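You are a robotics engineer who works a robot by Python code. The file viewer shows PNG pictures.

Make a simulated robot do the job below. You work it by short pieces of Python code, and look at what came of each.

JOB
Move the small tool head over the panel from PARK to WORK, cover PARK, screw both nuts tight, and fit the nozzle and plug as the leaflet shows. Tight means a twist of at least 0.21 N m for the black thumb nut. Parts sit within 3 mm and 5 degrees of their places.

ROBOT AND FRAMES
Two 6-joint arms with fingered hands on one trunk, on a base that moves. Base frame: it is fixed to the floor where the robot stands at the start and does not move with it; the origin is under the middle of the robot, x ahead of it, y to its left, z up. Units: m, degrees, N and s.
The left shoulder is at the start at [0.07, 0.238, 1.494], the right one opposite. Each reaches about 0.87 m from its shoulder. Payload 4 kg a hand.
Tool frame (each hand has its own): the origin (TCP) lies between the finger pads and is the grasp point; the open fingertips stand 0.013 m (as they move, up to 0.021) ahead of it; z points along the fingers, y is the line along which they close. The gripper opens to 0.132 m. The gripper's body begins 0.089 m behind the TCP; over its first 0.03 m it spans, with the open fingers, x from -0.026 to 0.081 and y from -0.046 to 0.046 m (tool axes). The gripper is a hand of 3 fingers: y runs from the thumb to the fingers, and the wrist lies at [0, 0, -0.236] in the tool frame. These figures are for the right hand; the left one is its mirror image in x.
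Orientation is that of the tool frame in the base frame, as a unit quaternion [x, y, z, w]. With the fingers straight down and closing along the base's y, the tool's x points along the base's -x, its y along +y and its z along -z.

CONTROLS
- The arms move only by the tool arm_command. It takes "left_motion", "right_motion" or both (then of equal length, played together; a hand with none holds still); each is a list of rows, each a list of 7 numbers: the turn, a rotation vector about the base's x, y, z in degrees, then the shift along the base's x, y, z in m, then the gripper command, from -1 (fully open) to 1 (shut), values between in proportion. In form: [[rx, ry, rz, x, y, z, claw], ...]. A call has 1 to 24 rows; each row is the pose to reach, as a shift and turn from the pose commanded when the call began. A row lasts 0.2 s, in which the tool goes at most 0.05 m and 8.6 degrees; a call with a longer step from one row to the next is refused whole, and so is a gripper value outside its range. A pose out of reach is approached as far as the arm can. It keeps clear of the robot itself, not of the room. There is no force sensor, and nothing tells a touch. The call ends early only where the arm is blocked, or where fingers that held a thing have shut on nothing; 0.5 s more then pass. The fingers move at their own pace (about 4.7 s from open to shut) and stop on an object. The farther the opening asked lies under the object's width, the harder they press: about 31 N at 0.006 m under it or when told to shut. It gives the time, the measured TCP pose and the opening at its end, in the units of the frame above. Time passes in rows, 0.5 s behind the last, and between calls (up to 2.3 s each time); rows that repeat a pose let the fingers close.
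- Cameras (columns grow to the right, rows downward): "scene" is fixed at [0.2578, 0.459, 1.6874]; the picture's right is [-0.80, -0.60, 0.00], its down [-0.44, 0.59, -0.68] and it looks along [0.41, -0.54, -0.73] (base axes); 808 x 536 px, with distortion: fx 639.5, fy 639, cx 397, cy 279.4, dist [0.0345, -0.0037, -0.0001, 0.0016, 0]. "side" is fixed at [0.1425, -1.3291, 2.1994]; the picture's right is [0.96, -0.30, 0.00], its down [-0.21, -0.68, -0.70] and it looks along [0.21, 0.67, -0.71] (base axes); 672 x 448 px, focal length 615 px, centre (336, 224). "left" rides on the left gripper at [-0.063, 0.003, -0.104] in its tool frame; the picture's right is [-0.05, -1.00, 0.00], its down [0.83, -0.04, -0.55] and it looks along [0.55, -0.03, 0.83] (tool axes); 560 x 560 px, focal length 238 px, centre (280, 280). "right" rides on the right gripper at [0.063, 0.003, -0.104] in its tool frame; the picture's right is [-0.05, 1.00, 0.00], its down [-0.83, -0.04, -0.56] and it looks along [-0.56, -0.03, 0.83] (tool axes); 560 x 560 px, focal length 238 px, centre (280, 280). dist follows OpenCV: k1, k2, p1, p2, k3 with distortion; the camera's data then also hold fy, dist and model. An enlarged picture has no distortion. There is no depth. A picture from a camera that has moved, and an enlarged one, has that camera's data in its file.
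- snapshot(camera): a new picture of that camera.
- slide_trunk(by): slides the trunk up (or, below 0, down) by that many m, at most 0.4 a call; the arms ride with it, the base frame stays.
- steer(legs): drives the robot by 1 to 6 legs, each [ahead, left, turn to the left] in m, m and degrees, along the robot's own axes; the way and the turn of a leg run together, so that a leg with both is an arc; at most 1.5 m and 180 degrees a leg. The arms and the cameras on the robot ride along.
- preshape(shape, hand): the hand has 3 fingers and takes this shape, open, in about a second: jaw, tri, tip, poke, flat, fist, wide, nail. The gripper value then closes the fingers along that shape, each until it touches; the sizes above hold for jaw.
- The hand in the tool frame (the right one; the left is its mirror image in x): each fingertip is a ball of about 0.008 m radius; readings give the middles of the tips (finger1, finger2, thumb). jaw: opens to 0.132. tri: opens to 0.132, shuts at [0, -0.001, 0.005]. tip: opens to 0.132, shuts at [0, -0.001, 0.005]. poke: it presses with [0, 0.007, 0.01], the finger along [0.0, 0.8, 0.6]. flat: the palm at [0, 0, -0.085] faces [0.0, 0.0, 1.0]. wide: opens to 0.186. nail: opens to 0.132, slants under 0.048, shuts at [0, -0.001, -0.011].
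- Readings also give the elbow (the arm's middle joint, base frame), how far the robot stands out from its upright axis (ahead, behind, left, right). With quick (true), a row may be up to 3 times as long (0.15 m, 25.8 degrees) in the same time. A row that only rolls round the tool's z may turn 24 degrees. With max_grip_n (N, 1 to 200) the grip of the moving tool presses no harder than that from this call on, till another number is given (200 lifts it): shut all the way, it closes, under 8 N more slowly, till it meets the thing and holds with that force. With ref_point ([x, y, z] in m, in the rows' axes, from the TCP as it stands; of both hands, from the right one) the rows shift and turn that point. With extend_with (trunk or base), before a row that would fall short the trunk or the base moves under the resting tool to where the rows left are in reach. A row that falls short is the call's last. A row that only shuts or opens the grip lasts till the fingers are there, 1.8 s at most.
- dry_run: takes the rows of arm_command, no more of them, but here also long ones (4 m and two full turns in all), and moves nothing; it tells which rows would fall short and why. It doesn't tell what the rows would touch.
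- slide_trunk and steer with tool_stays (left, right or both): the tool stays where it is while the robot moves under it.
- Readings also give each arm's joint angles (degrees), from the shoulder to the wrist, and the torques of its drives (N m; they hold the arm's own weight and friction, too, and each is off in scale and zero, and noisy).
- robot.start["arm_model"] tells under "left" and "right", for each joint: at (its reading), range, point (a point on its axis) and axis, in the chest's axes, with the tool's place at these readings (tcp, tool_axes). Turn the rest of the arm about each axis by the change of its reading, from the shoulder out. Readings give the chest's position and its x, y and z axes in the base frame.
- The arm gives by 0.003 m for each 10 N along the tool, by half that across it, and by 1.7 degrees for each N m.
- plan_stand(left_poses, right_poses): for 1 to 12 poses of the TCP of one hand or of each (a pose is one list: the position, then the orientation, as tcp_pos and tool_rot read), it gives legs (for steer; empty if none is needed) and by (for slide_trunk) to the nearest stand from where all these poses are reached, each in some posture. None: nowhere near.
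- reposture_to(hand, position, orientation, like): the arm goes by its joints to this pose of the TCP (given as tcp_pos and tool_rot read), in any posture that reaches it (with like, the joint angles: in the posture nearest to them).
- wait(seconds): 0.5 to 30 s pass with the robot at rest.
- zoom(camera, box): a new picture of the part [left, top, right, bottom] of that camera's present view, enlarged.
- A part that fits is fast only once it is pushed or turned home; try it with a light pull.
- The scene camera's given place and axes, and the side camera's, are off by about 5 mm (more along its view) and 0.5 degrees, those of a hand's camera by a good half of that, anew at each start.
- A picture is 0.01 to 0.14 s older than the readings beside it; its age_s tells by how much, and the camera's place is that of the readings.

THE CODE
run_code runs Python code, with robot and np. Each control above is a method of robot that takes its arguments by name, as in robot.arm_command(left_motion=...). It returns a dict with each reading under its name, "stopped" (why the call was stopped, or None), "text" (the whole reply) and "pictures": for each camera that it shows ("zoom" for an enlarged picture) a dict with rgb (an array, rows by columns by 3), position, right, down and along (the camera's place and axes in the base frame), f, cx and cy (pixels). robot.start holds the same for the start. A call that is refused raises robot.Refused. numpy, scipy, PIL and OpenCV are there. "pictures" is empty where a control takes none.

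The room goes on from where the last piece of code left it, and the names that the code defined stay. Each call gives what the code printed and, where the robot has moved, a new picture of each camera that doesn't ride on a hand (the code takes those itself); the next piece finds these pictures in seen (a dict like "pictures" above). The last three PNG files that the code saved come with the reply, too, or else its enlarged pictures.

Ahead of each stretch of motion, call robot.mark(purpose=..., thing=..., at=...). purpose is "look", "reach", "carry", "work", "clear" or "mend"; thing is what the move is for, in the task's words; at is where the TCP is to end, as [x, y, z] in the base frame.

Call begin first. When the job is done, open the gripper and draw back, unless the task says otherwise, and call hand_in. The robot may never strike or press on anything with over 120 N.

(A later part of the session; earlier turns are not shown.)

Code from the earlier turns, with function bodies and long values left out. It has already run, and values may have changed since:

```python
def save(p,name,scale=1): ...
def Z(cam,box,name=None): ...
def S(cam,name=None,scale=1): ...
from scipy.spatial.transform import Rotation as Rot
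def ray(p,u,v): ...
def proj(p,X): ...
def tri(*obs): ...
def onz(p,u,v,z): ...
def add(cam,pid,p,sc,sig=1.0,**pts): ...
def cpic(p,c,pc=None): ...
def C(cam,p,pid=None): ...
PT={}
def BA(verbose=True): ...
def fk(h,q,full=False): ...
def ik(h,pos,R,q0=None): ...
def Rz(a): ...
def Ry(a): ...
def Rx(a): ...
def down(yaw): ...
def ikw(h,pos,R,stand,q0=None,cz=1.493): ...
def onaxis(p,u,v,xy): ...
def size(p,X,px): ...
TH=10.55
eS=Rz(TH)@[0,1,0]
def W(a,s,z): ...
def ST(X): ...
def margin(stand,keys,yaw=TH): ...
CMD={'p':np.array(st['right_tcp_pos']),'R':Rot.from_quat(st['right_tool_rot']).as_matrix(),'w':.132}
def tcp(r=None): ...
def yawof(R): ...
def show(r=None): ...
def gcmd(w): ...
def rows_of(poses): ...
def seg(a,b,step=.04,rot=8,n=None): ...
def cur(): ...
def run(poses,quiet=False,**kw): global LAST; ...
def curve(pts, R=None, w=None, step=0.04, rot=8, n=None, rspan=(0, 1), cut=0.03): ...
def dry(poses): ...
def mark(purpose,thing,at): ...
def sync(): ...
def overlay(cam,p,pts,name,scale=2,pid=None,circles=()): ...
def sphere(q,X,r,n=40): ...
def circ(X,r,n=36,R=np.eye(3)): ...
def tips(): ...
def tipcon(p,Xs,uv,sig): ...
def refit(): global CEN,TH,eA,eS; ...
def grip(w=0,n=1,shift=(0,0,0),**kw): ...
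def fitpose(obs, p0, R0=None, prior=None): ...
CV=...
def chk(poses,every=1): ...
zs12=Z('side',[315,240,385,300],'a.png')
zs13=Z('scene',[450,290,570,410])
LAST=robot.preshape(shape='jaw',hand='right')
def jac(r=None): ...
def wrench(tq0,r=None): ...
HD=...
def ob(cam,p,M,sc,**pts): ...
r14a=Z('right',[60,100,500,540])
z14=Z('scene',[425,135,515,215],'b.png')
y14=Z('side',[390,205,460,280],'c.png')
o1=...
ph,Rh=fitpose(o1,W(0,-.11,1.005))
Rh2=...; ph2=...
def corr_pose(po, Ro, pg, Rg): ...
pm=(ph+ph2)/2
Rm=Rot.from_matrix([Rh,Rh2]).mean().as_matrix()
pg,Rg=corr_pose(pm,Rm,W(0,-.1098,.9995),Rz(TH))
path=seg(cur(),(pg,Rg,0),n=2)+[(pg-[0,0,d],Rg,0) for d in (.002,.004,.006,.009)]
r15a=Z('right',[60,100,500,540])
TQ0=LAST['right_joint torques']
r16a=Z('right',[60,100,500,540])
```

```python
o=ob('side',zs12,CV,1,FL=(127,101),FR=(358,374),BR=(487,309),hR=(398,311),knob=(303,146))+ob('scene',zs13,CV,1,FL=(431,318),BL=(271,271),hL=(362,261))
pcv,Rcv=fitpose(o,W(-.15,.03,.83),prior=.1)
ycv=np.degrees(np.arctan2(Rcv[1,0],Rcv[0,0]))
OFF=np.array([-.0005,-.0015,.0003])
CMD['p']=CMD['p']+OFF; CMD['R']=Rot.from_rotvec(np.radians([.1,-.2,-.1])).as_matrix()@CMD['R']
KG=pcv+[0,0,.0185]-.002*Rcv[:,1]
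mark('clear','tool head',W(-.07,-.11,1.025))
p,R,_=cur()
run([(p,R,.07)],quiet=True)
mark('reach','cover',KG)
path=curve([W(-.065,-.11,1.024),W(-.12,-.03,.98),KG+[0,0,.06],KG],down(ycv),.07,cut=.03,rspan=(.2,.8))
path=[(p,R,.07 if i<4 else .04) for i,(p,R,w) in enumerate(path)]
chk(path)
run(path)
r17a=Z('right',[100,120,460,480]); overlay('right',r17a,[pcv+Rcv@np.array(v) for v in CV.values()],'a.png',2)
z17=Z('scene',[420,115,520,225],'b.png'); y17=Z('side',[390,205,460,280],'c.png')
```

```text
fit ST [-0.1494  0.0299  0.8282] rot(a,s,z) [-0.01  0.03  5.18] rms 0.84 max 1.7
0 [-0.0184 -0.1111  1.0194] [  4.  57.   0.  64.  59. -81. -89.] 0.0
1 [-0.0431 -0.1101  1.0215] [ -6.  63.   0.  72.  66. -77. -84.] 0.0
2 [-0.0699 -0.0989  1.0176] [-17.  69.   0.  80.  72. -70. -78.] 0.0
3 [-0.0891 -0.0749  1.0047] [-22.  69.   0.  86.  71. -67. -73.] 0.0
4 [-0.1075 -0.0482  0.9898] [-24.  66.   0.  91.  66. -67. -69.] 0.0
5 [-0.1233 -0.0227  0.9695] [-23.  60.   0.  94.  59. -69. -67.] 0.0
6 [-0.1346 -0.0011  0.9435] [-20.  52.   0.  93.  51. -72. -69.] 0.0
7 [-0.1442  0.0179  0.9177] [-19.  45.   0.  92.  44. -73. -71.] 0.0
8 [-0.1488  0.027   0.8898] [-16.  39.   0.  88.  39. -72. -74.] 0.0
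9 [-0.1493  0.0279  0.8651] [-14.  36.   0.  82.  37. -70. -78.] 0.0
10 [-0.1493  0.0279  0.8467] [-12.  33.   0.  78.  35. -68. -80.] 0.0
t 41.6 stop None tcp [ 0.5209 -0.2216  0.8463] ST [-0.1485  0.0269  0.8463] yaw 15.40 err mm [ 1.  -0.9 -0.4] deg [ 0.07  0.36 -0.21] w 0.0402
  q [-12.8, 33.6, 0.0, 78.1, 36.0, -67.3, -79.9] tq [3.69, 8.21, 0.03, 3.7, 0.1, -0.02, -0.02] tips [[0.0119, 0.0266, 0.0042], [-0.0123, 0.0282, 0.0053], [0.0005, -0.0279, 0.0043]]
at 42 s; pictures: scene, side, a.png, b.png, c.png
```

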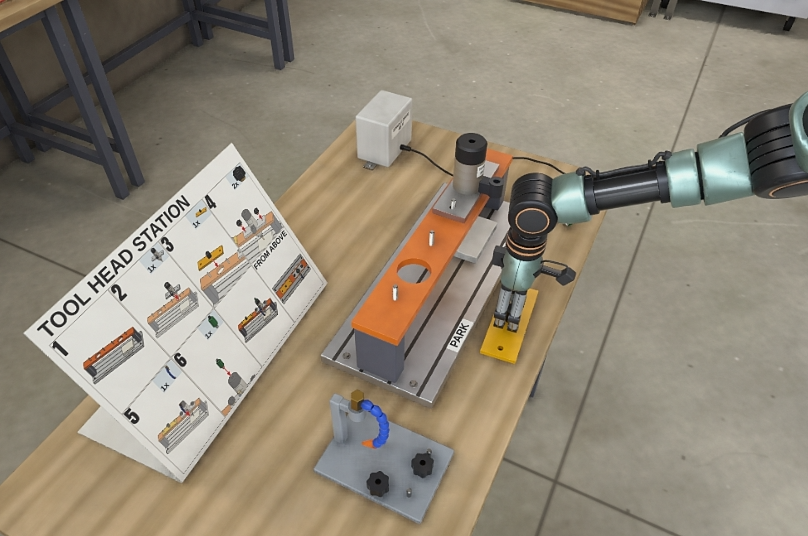

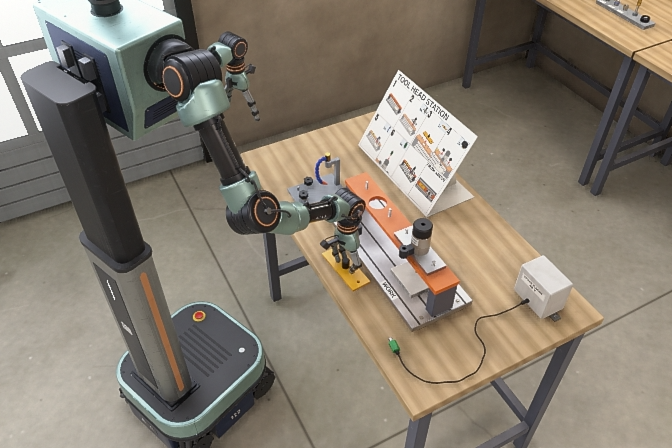

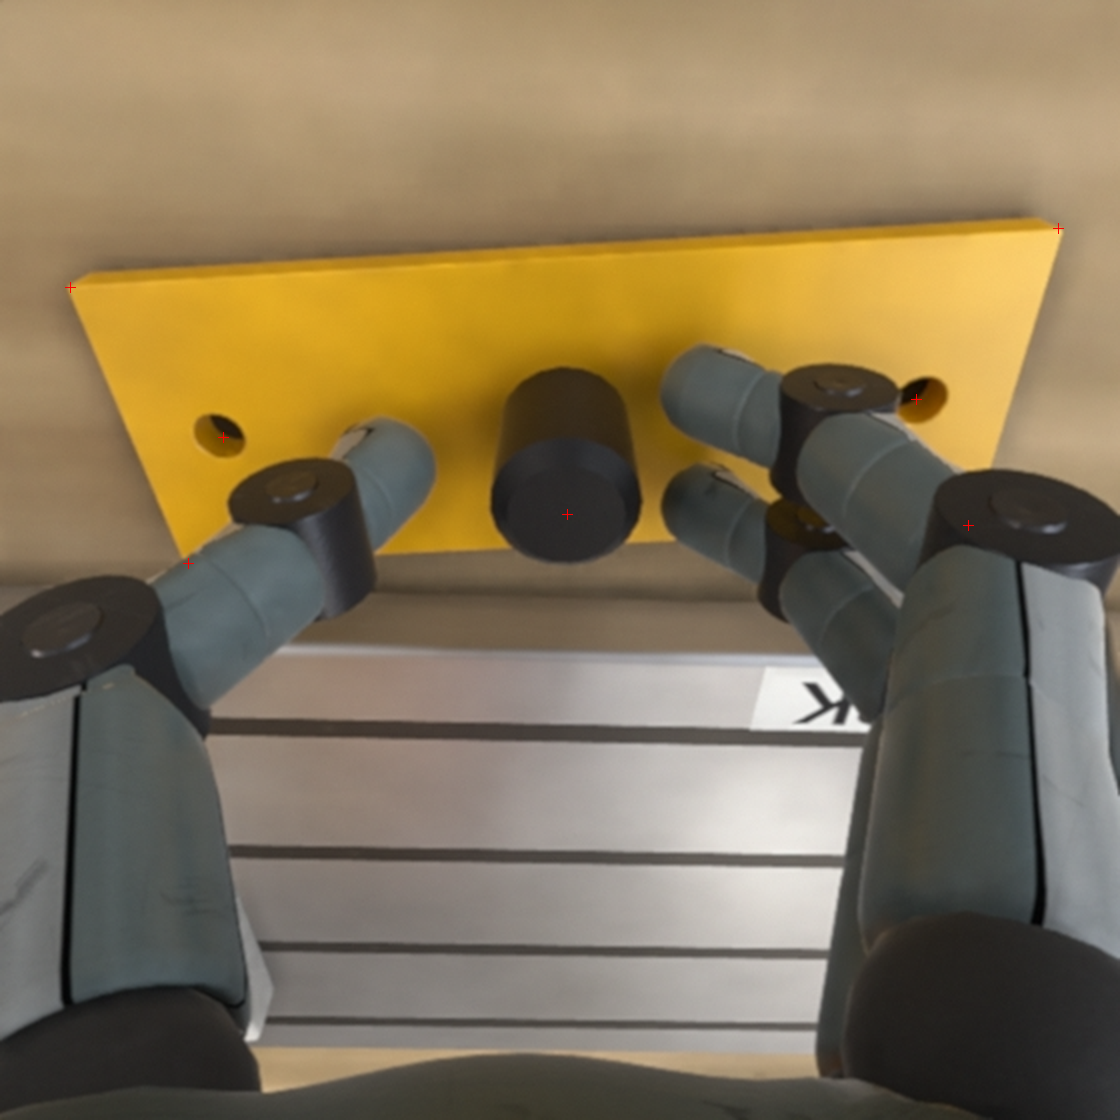

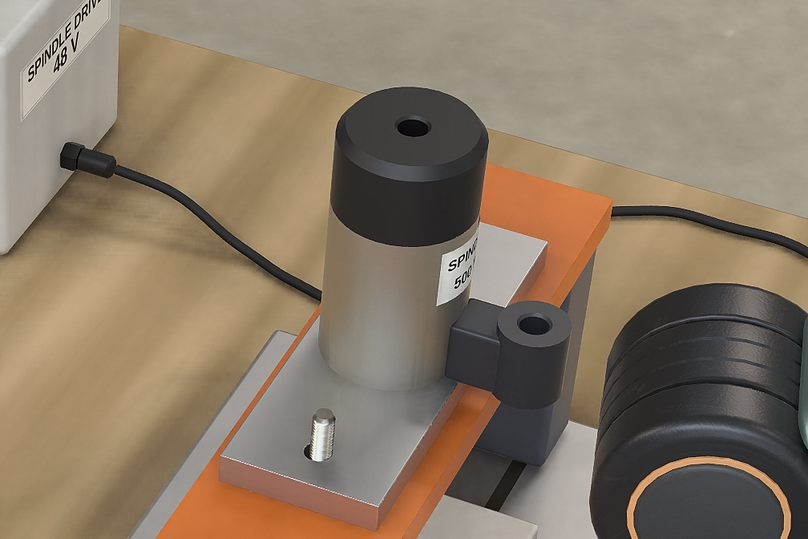

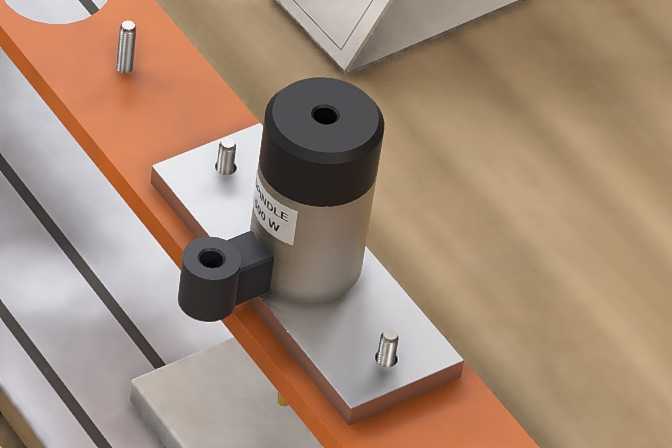

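```python
phW,RhW=fitpose(ob('scene',z17,HD,1,FL=(378,506),BL=(220,456),FR=(548,241),hold=(534,324),top=(413,126))+ob('side',y17,HD,1,FL=(151,166),FR=(350,409),BR=(463,360),hold=(211,258),top=(325,114)),W(0,-.11,.967))
pk,Rk=fitpose(ob('right',r17a,CV,2,FL=(1062,231),FR=(70,287),hL=(921,400),hR=(219,436),knob=(566,516)),pcv,Rcv,prior=.2)
pt,Rt=tcp(); kt=Rt.T@(pk+[0,0,.013]-pt); print(kt)
sh=Rt@np.array([kt[0],kt[1]-.0022,0])
grip(.010,7,shift=sh)
r18a=Z('right',[100,120,460,480]); overlay('right',r18a,[],'a.png',2)
```

```text
fit ST [ 0.0008 -0.1094  0.967 ] rot(a,s,z) [-0.07  0.05 -0.06] rms 0.48 max 1.0
fit ST [-0.1497  0.0299  0.829 ] rot(a,s,z) [ 0.1  -0.    5.04] rms 0.7 max 1.29
[0.0009 0.0031 0.0043]
t 43.1 stop None tcp [ 0.5199 -0.2202  0.8465] ST [-0.1492  0.0284  0.8465] yaw 15.40 err mm [ 1.1 -0.2 -0.3] deg [ 0.18  0.37 -0.21] w 0.0179
  q [-13.2, 33.7, 0.0, 78.5, 36.1, -67.4, -79.6] tq [3.54, 8.38, 0.0, 4.01, 0.15, 0.01, -0.02] tips [[0.0115, 0.0151, 0.0038], [-0.0122, 0.0163, 0.0051], [0.0005, -0.015, 0.0029]]
at 43 s; pictures: scene, side, a.png
```

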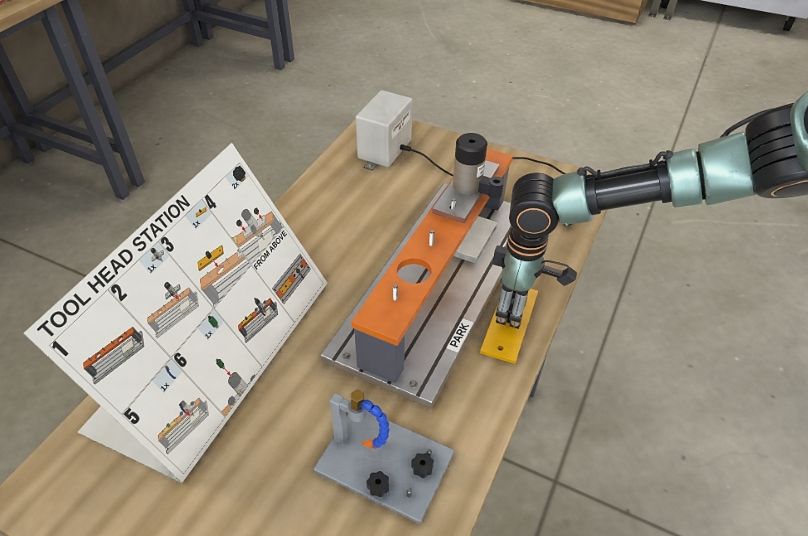

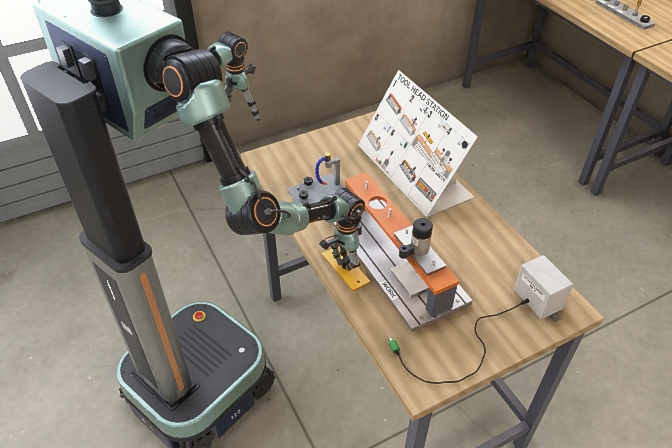

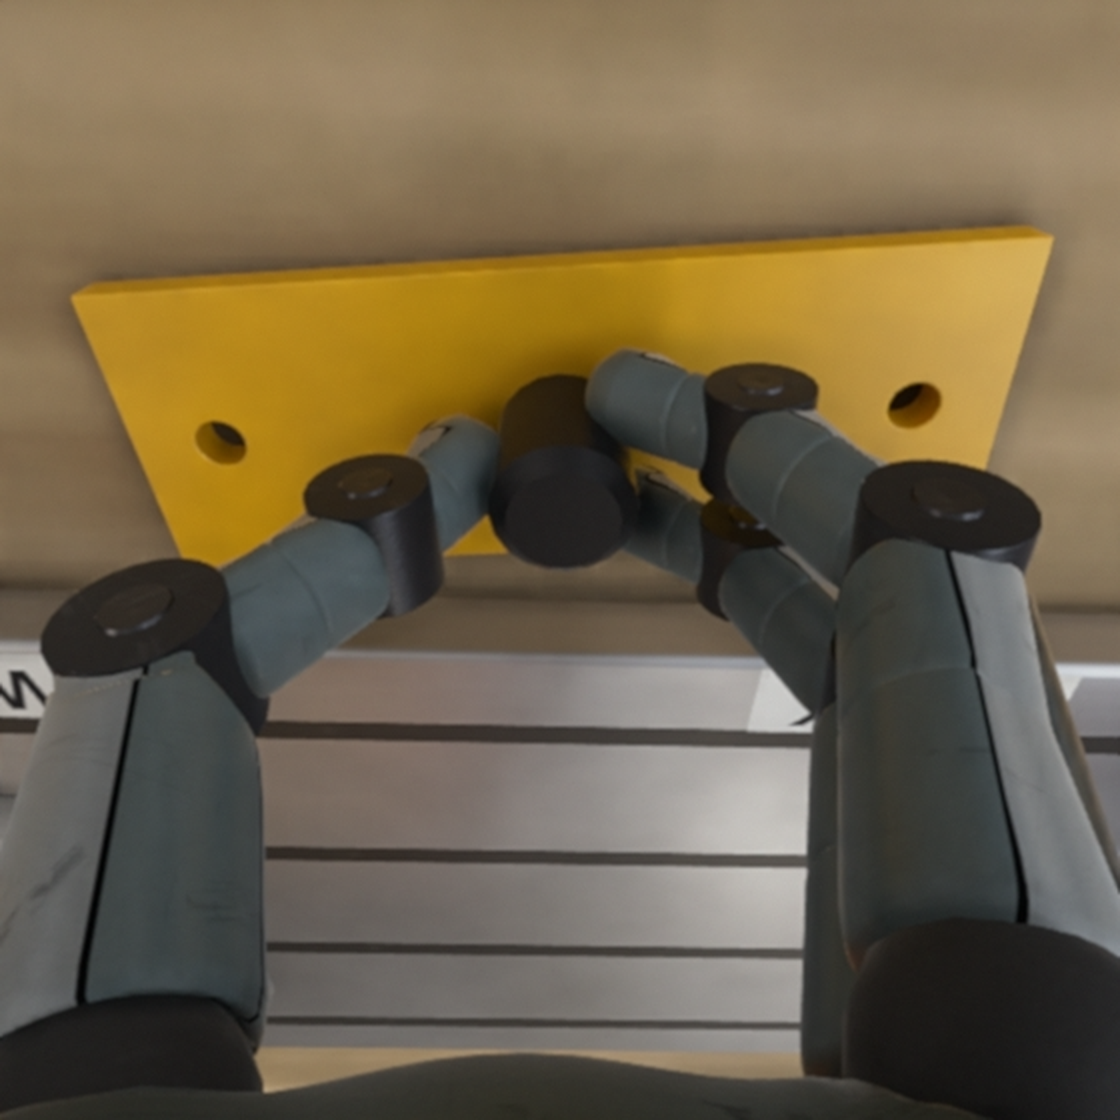

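```python
mark('carry','cover',W(0,.108,.982))
TQ0=LAST['right_joint torques']
p,R,w=cur()
run([(p,R,w)]*2+curve([p+[0,0,.015]],step=.005)); print(wrench(TQ0))
r19a=Z('right',[100,120,460,480]); overlay('right',r19a,[],'a.png',2)
```

```text
t 44.7 stop None tcp [ 0.5207 -0.2192  0.8613] ST [-0.1483  0.0293  0.8613] yaw 15.40 err mm [ 1.9  0.8 -0.5] deg [ 0.08  0.24 -0.21] w 0.0178
  q [-14.7, 35.5, 0.0, 82.4, 37.1, -69.1, -77.5] tq [3.32, 8.84, -0.02, 4.48, 0.15, -0.1, 0.06] tips [[0.0115, 0.0151, 0.0038], [-0.0122, 0.0163, 0.0051], [0.0006, -0.0139, 0.0029]]
[-2.6547 -0.3828  3.7183  0.0244 -0.5311 -0.0822]
at 45 s; pictures: scene, side, a.png
```

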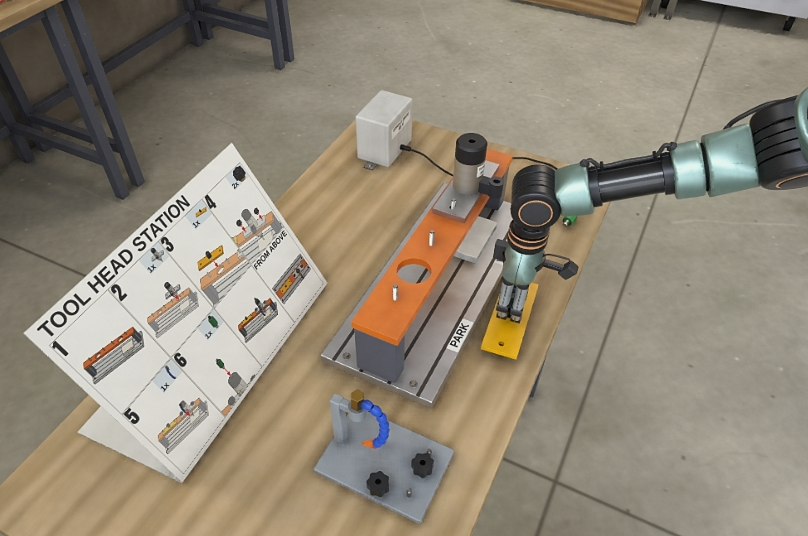

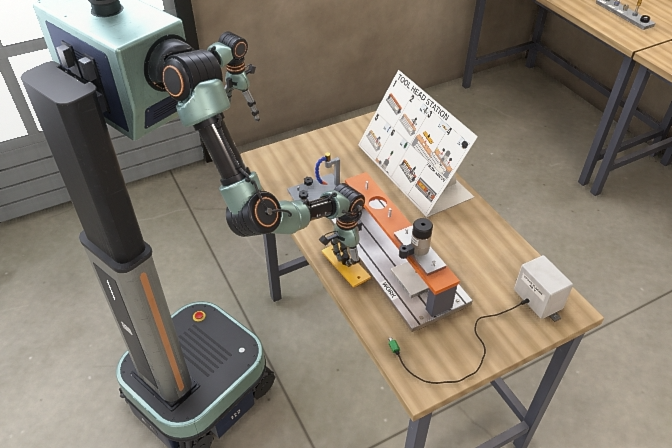

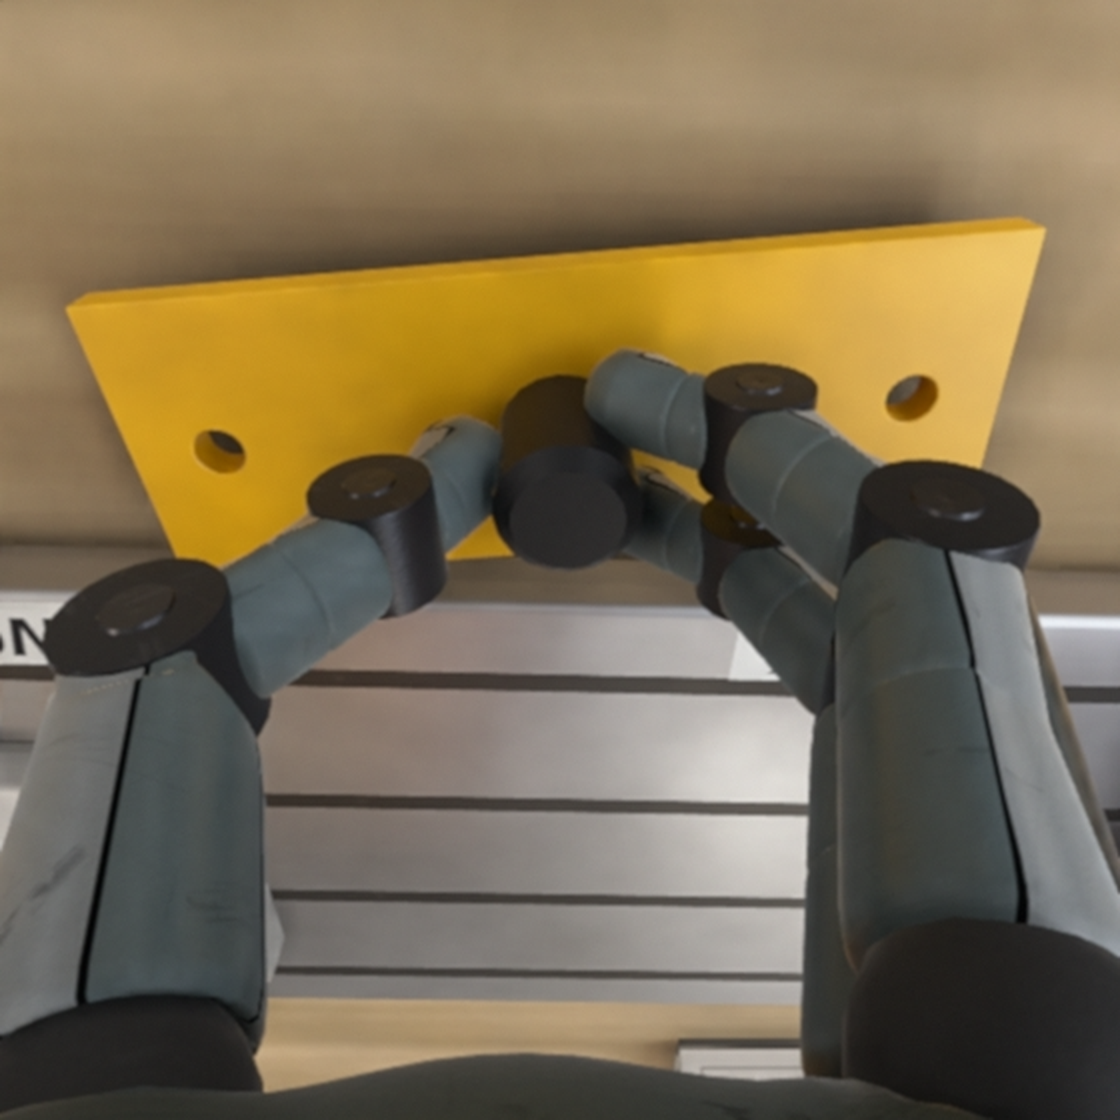

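```python
pk,Rk=fitpose(ob('right',r19a,CV,2,FL=(1046,228),FR=(65,308),hL=(911,398),hR=(219,451),knob=(568,521)),pcv,Rcv)
pg,Rg=corr_pose(pk,Rk,W(0,.1098,1.000),Rz(TH))
path=curve([W(-.125,.07,.96),W(-.085,.1,1.03),pg+[0,0,.014],pg],Rg,step=.024,cut=.04,rspan=(0,.8))
run(path)
r20a=Z('right',[100,120,460,480]); overlay('right',r20a,[],'a.png',2)
z20=Z('scene',[360,200,470,310],'b.png'); y20=Z('side',[345,160,415,230],'c.png')
```

```text
fit ST [-0.1482  0.0295  0.845 ] rot(a,s,z) [-1.21 -0.72  6.09] rms 0.46 max 0.72
t 48.5 stop None tcp [ 0.6509 -0.1145  1.016 ] ST [-0.0013  0.1087  1.016 ] yaw 9.65 err mm [ 0.6  0.1 -0.8] deg [ 0.1  -0.19  0.12] w 0.0177
  q [15.0, 32.4, 0.0, 80.7, 32.8, -97.0, -71.7] tq [10.26, 7.51, 0.09, 5.74, 0.13, -0.06, 0.04] tips [[0.0115, 0.0151, 0.0038], [-0.0122, 0.0163, 0.0051], [0.0006, -0.0139, 0.0029]]
at 49 s; pictures: scene, side, a.png, b.png, c.png
```

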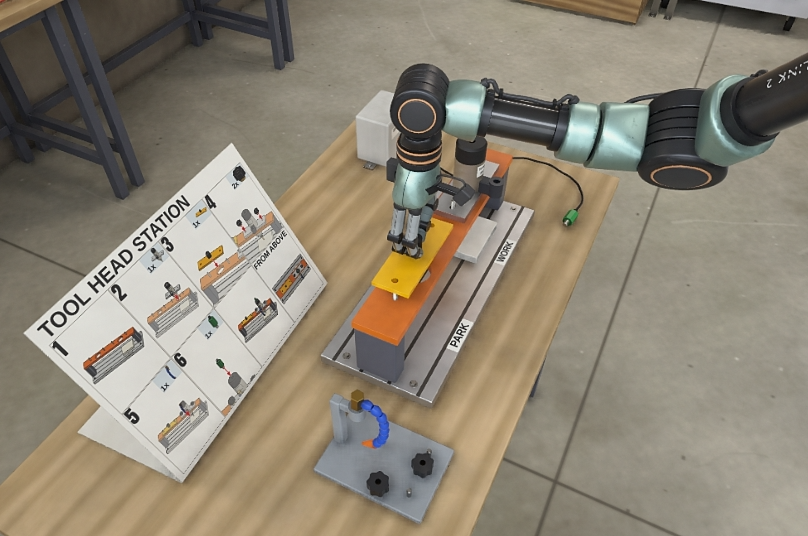

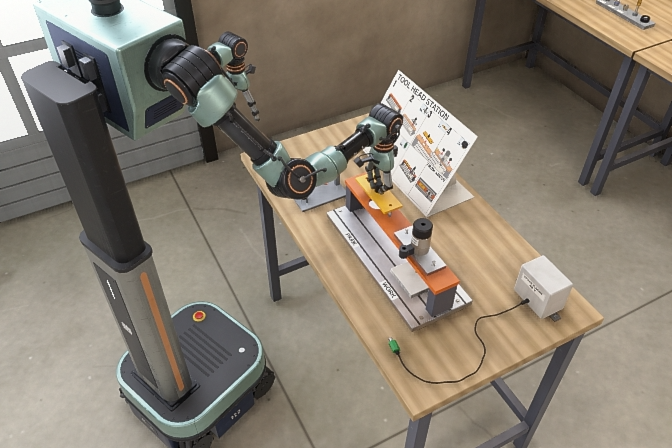

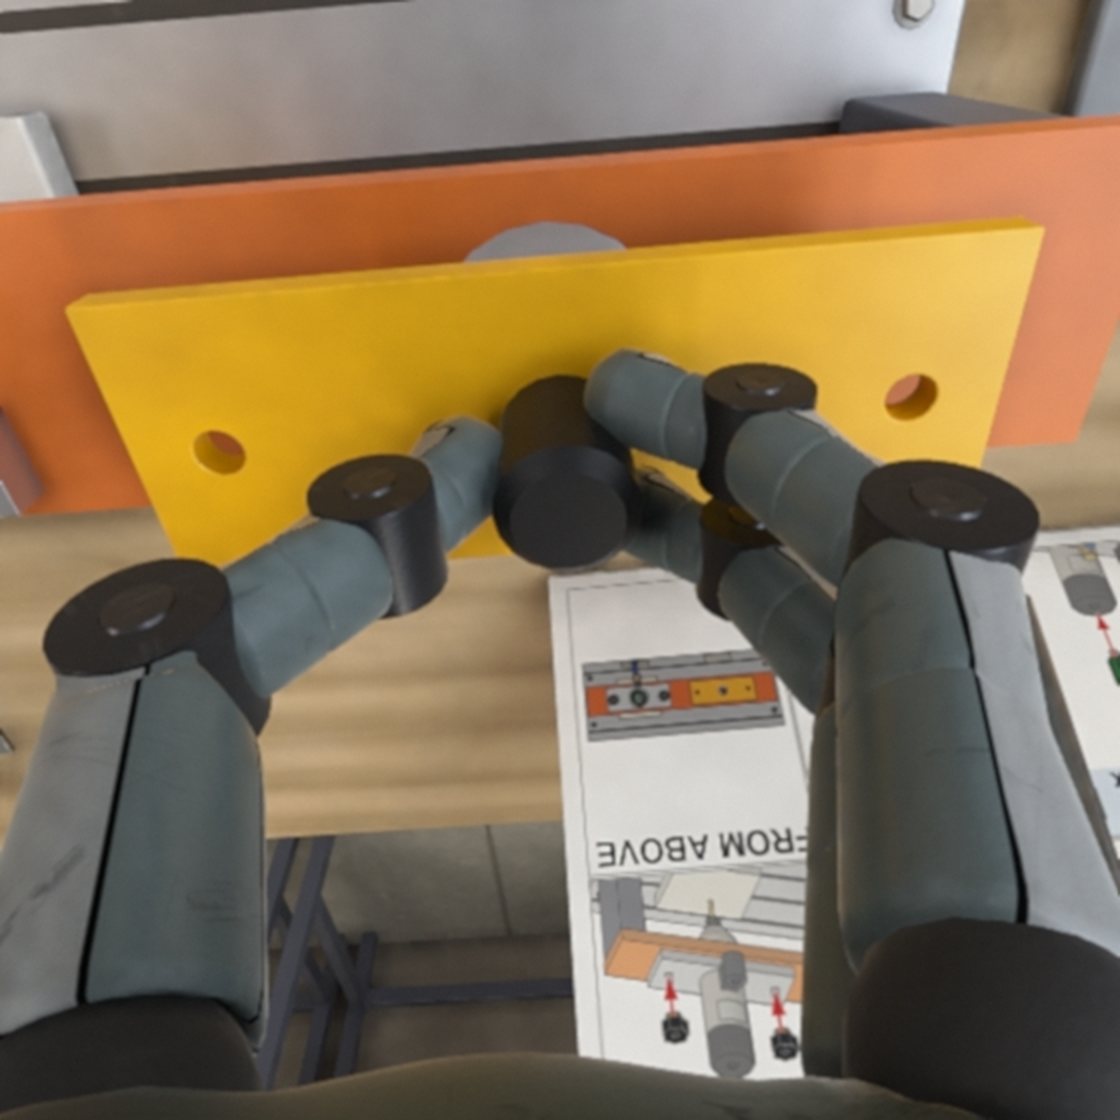

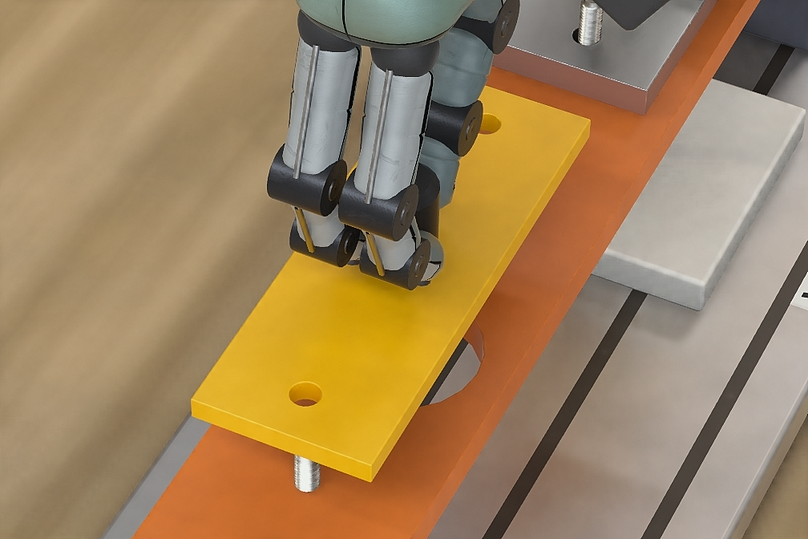

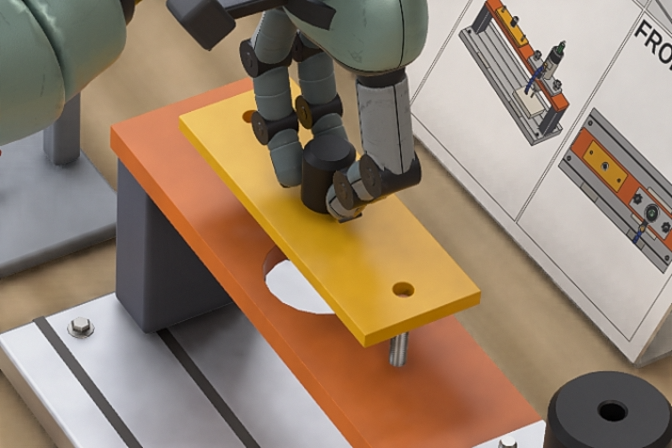

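```python
o1=ob('scene',z20,CV,1,FL=(372,465),BL=(192,400),FR=(591,120),hL=(305,393))+ob('side',y20,CV,1,FL=(179,117),FR=(365,336),BR=(481,291),hR=(403,289))
p1,R1_=fitpose(o1,W(0,.11,1.0))
p2,R2_=fitpose(ob('right',r20a,CV,2,FL=(1045,227),FR=(65,309),hL=(911,397),hR=(219,452),knob=(568,522)),W(0,.11,1.0))
print(ST(PT['sP1']),ST(PT['sP2']))
pm=(2*p1+p2)/3; Rm=Rot.from_matrix([R1_,R2_]).mean().as_matrix()
tg=(PT['sP1']+PT['sP2'])/2; tg[2]=.995
if np.linalg.norm((pm-tg)[:2])<.002 and np.linalg.norm((p1-p2)[:2])<.0012:
    pg,Rg=corr_pose(pm,Rm,tg,Rz(TH)); w=CMD['w']
    run(seg(cur(),(pg,Rg,w),n=2)+[(pg-[0,0,d],Rg,w) for d in (.002,.004,.006,.009)])
    r21a=Z('right',[100,120,460,480]); overlay('right',r21a,[],'a.png',1.5)
    z21=Z('scene',[360,200,470,310],'b.png')
```

```text
fit ST [0.0002 0.1111 0.9977] rot(a,s,z) [-0.42  0.26  0.4 ] rms 0.61 max 1.27
fit ST [0.0009 0.111  0.9993] rot(a,s,z) [-0.23 -0.1   0.4 ] rms 0.45 max 0.66
[0.0002 0.1754 0.9841] [-0.0001  0.0443  0.9841]
t 50.1 stop None tcp [ 0.6504 -0.1144  1.0045] ST [-0.0017  0.1089  1.0045] yaw 9.07 err mm [ 0.4  1.6 -0.1] deg [-0.14  0.07 -0.06] w 0.0177
  q [14.7, 31.7, 0.0, 79.1, 32.1, -95.4, -72.0] tq [10.43, 8.32, 0.18, 5.26, 0.12, 0.03, 0.0] tips [[0.0115, 0.0151, 0.0038], [-0.0122, 0.0163, 0.0051], [0.0006, -0.0139, 0.0029]]
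at 50 s; pictures: scene, side, a.png, b.png
```

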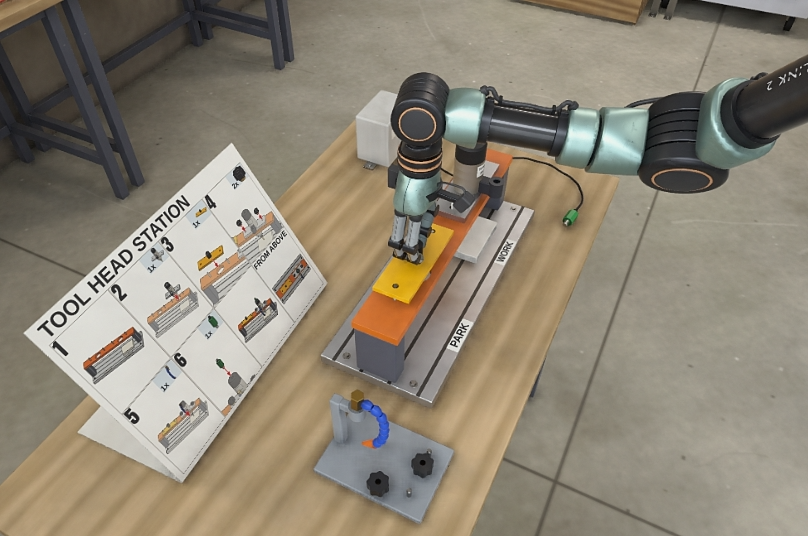

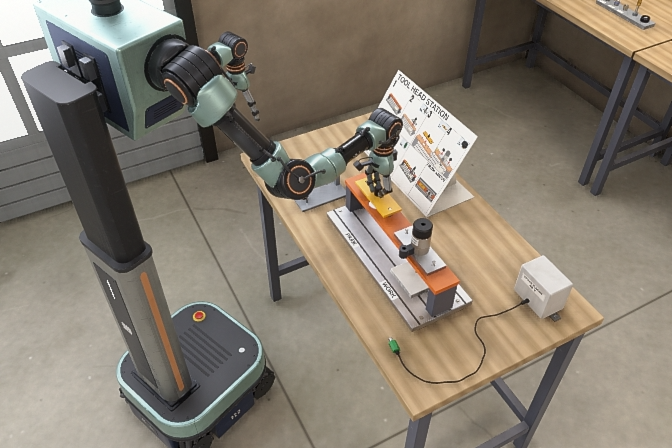

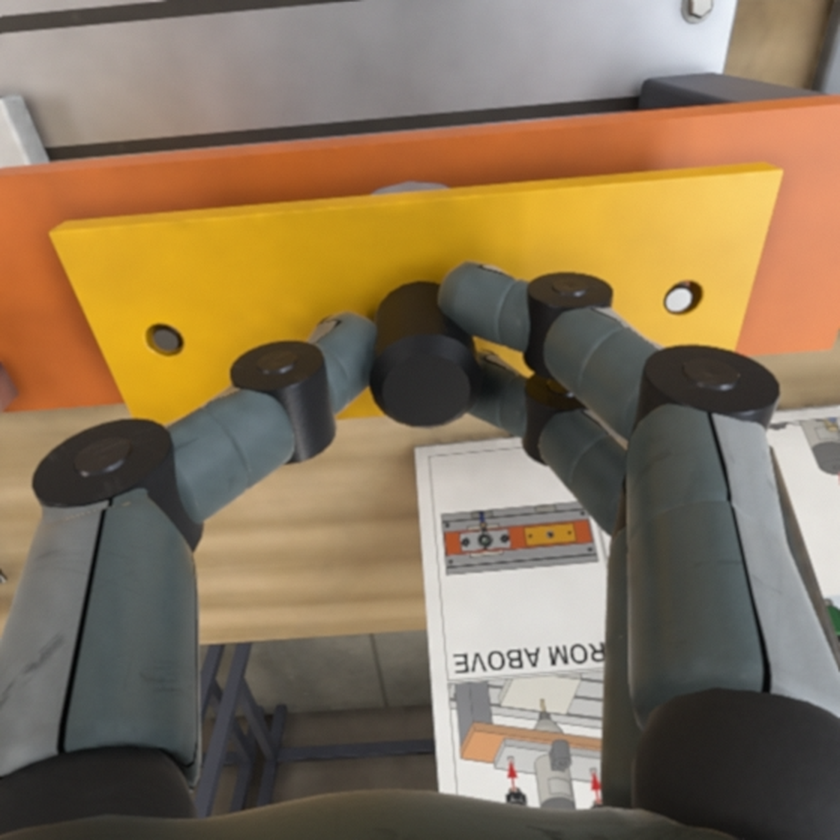

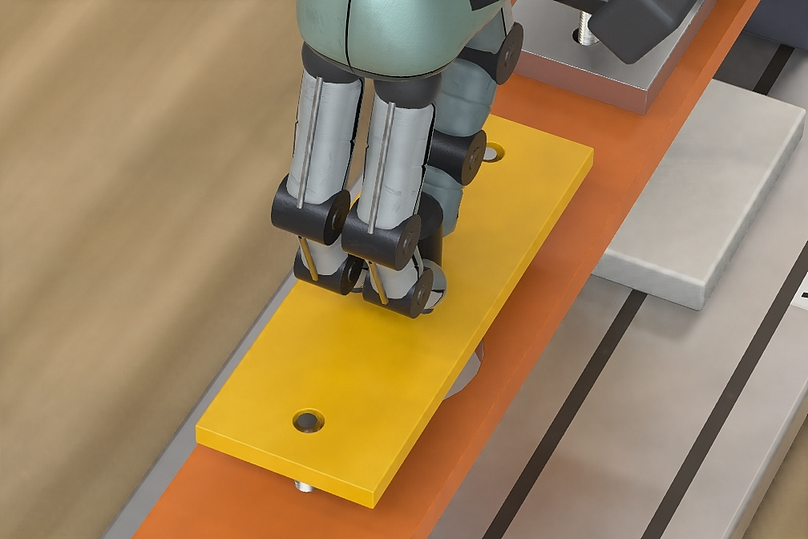

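```python
def toolof(p):
    # tool pose belonging to a right-hand picture
    A=np.stack([p['right'],p['down'],p['along']],1); R=A@CAMT[1].T
    return np.array(p['position'])-R@CAMT[0],R
pt,Rt=tcp(); CAMT=(Rt.T@(r21a['position']-pt),Rt.T@np.stack([r21a['right'],r21a['down'],r21a['along']],1)); print(CAMT)
pt,Rt=toolof(r20a)
for n,a,b in (('f1PIP',(407,213),(948,494)),('f1DIP',(421,265),(760,378)),('thDIP',(471,128),(368,482)),('thPIP',(509,22),(135,607))):
    X,e=tri((C('scene',z20),*a),(C('right',r20a),b[0]/2,b[1]/2)); print(n,Rt.T@(X-pt),e, size(C('right',r20a),X,{'f1PIP':181,'f1DIP':113,'thDIP':126,'thPIP':182}[n]/2))
run(curve([CMD['p']-[0,0,.0235]-.0004*eS],step=.006))
z22=Z('scene',[360,210,470,320],'a.png')
zn=Z('scene',[355,440,445,505],'b.png'); save(zn,'b.png',1.5)
```

```text
(array([ 0.0633,  0.0019, -0.1039]), array([[-0.0512, -0.8294, -0.5563],
       [ 0.9988, -0.0417, -0.0296],
       [ 0.0014, -0.5571,  0.8305]]))
f1PIP [ 0.021   0.0427 -0.0408] [0.4855 0.4855] 0.019178605346827582
f1DIP [ 0.0203  0.03   -0.0091] [0.3535 0.3535] 0.016112116171252376
thDIP [ 0.0092 -0.0274 -0.0144] [0.4677 0.4677] 0.018552726524606565
thPIP [ 0.0116 -0.0472 -0.0432] [0.5029 0.5029] 0.02075272055885754
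t 51.3 stop None tcp [ 0.6512 -0.1153  0.9815] ST [-0.0011  0.1078  0.9815] yaw 9.07 err mm [1.1 1.1 0.4] deg [-0.26  0.06 -0.06] w 0.018
  q [14.9, 30.2, 0.0, 75.3, 30.5, -92.1, -73.7] tq [10.07, 7.72, 0.06, 5.62, 0.17, 0.05, 0.09] tips [[0.0115, 0.0151, 0.0038], [-0.0122, 0.0163, 0.0051], [-0.0004, -0.0152, 0.0029]]
at 51 s; pictures: scene, side, a.png, b.png
```

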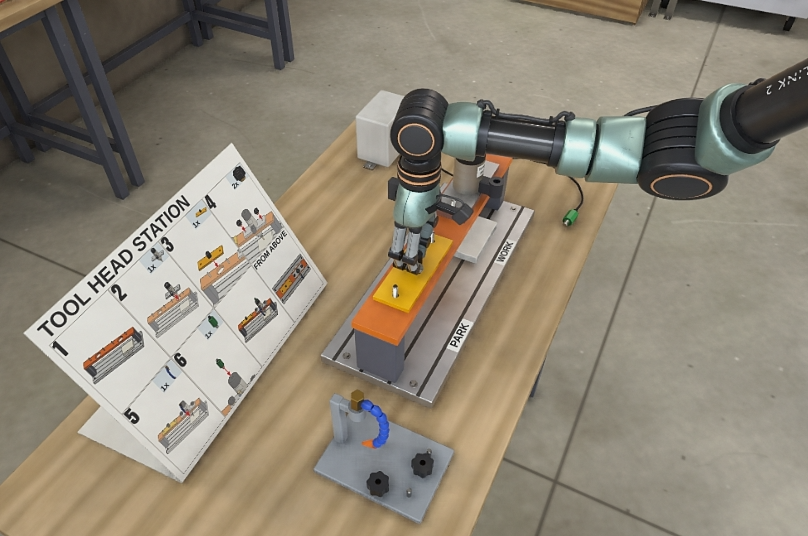

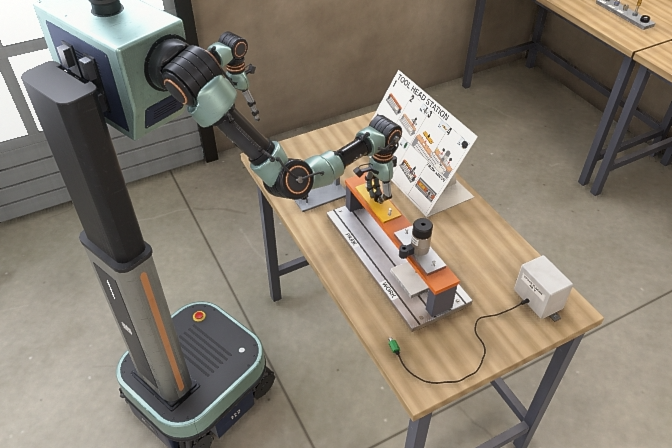

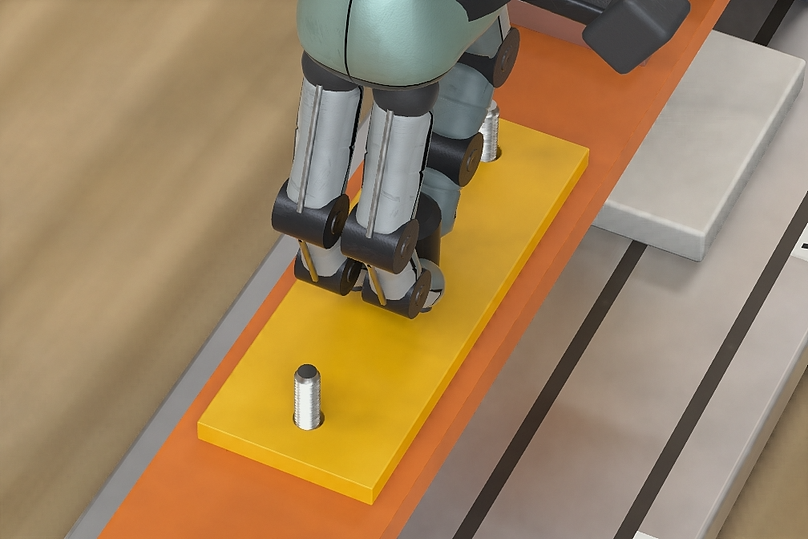

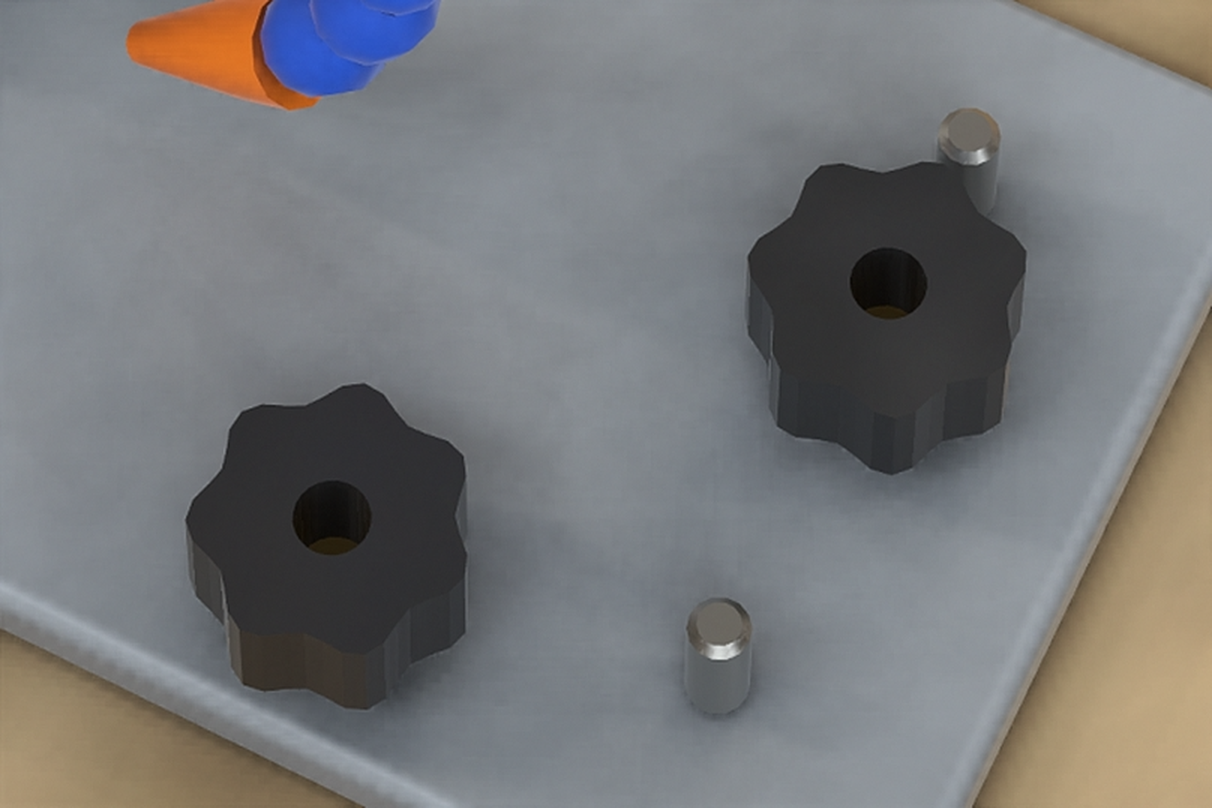

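```python
q=C('scene',zn)
for n,pts in (('nutA',[(357,383),(459,448),(466,582),(366,655),(238,633),(186,519),(248,408)]),('nutB',[(832,162),(940,162),(1027,259),(1002,376),(894,418),(781,379),(748,261)])):
    H=np.array([ST(onz(q,u/1.5,v/1.5,PT[n][2])) for u,v in pts]); c=H.mean(0)
    an=np.arctan2((H-c)[:,1],(H-c)[:,0]); ph_=np.degrees(np.angle(np.exp(7j*an).mean()))/7
    print(n,ST(PT[n]),c,np.linalg.norm(H-c,axis=1),'lobe phase',ph_, 'psi for thumb in valley',[round(ph_-90+k*360/7,1) for k in range(-1,5)])
    if n=='nutA': print('bottom',onaxis(q,366/1.5,709/1.5,W(*H[3])))
print('peg foot',onaxis(q,717/1.5,686/1.5,PT['pegA']),PT['pegA'])
p1,R1_=fitpose(ob('scene',z22,CV,1,FL=(372,488),BL=(197,422),FR=(589,149)),W(0,.11,.963),prior=.1)
```

```text
nutA [-0.088   0.4036  0.8528] [-0.0878  0.4035  0.8528] [0.016  0.0161 0.0166 0.0163 0.0165 0.016  0.0159] lobe phase -23.503103473674223 psi for thumb in valley [np.float64(-164.9), np.float64(-113.5), np.float64(-62.1), np.float64(-10.6), np.float64(40.8), np.float64(92.2)]
bottom (array([0.4999, 0.17  , 0.8392]), np.float64(0.00022281441324866773))
nutB [-0.1308  0.3507  0.8527] [-0.1311  0.3513  0.8527] [0.0165 0.0165 0.016  0.0162 0.0156 0.0165 0.0161] lobe phase 13.99192553856166 psi for thumb in valley [np.float64(-127.4), np.float64(-76.0), np.float64(-24.6), np.float64(26.8), np.float64(78.3), np.float64(129.7)]
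peg foot (array([0.4728, 0.1417, 0.831 ]), np.float64(0.00011308474639897034)) [0.4727 0.1416 0.8462]
fit ST [0.0002 0.1082 0.9611] rot(a,s,z) [-0.01  0.01 -0.07] rms 0.32 max 0.63
at 51 s; pictures: none, as the robot has not moved
```

```python
CMD['p']=CMD['p']+[.0008,.0005,-.0002]
p,R,_=cur()
mark('clear','cover',p+[0,0,.035])
run([(p,R,.042)],quiet=True)
RA=down(TH-62); NA=PT['nutA']-RA[:,1]*.0015; NA[2]=.8505
mark('reach','nut',NA)
path=curve([p+[0,0,.045],W(-.088,.40,1.02),NA+[0,0,.035]],RA,.042,cut=.025,rspan=(.08,.65),step=.045)
chk(path,3); run(path)
r23=S('right'); overlay('right',r23,PT.values(),'a.png',2)
r23a=Z('right',[180,140,380,340]); overlay('right',r23a,PT.values(),'b.png',2)
```

```text
0 [-0.0015  0.1073  0.9969] [ 16.  31.   0.  76.  31. -94. -73.] 0.0
3 [-0.016   0.1566  1.0249] [  16.   26.    0.   85.   27. -101.  -57.] 0.0
6 [-0.0429  0.2474  1.0231] [  17.   11.    0.   89.   12. -106.  -33.] 0.0
9 [-0.0719  0.3455  1.0211] [  18.   -6.    0.   87.   -6. -106.  -10.] 0.0
12 [-0.0885  0.401   0.9731] [ 19. -13.   0.  76. -12. -95.  -3.] 0.0
15 [-0.0892  0.4025  0.9016] [ 21. -11.   0.  60. -10. -82.  -0.] 0.0
16 [-0.0894  0.4029  0.8855] [ 22. -11.   0.  56. -10. -79.   0.] 0.0
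t 55.9 stop None tcp [0.5271 0.1266 1.0199] ST [-0.0794  0.3682  1.0199] yaw -50.67 err mm [ 16.1 -32.3 134.4] deg [-0.05  0.15  0.91] w 0.0408
  q [18.1, -9.4, 0.0, 87.3, -9.3, -105.4, -6.3] tq [10.61, -2.26, 0.27, 5.77, 0.1, -0.02, 0.04] tips [[0.0111, 0.029, 0.0053], [-0.0115, 0.0289, 0.0055], [-0.0006, -0.0305, 0.0037]]
at 56 s; pictures: scene, side, a.png, b.png
```

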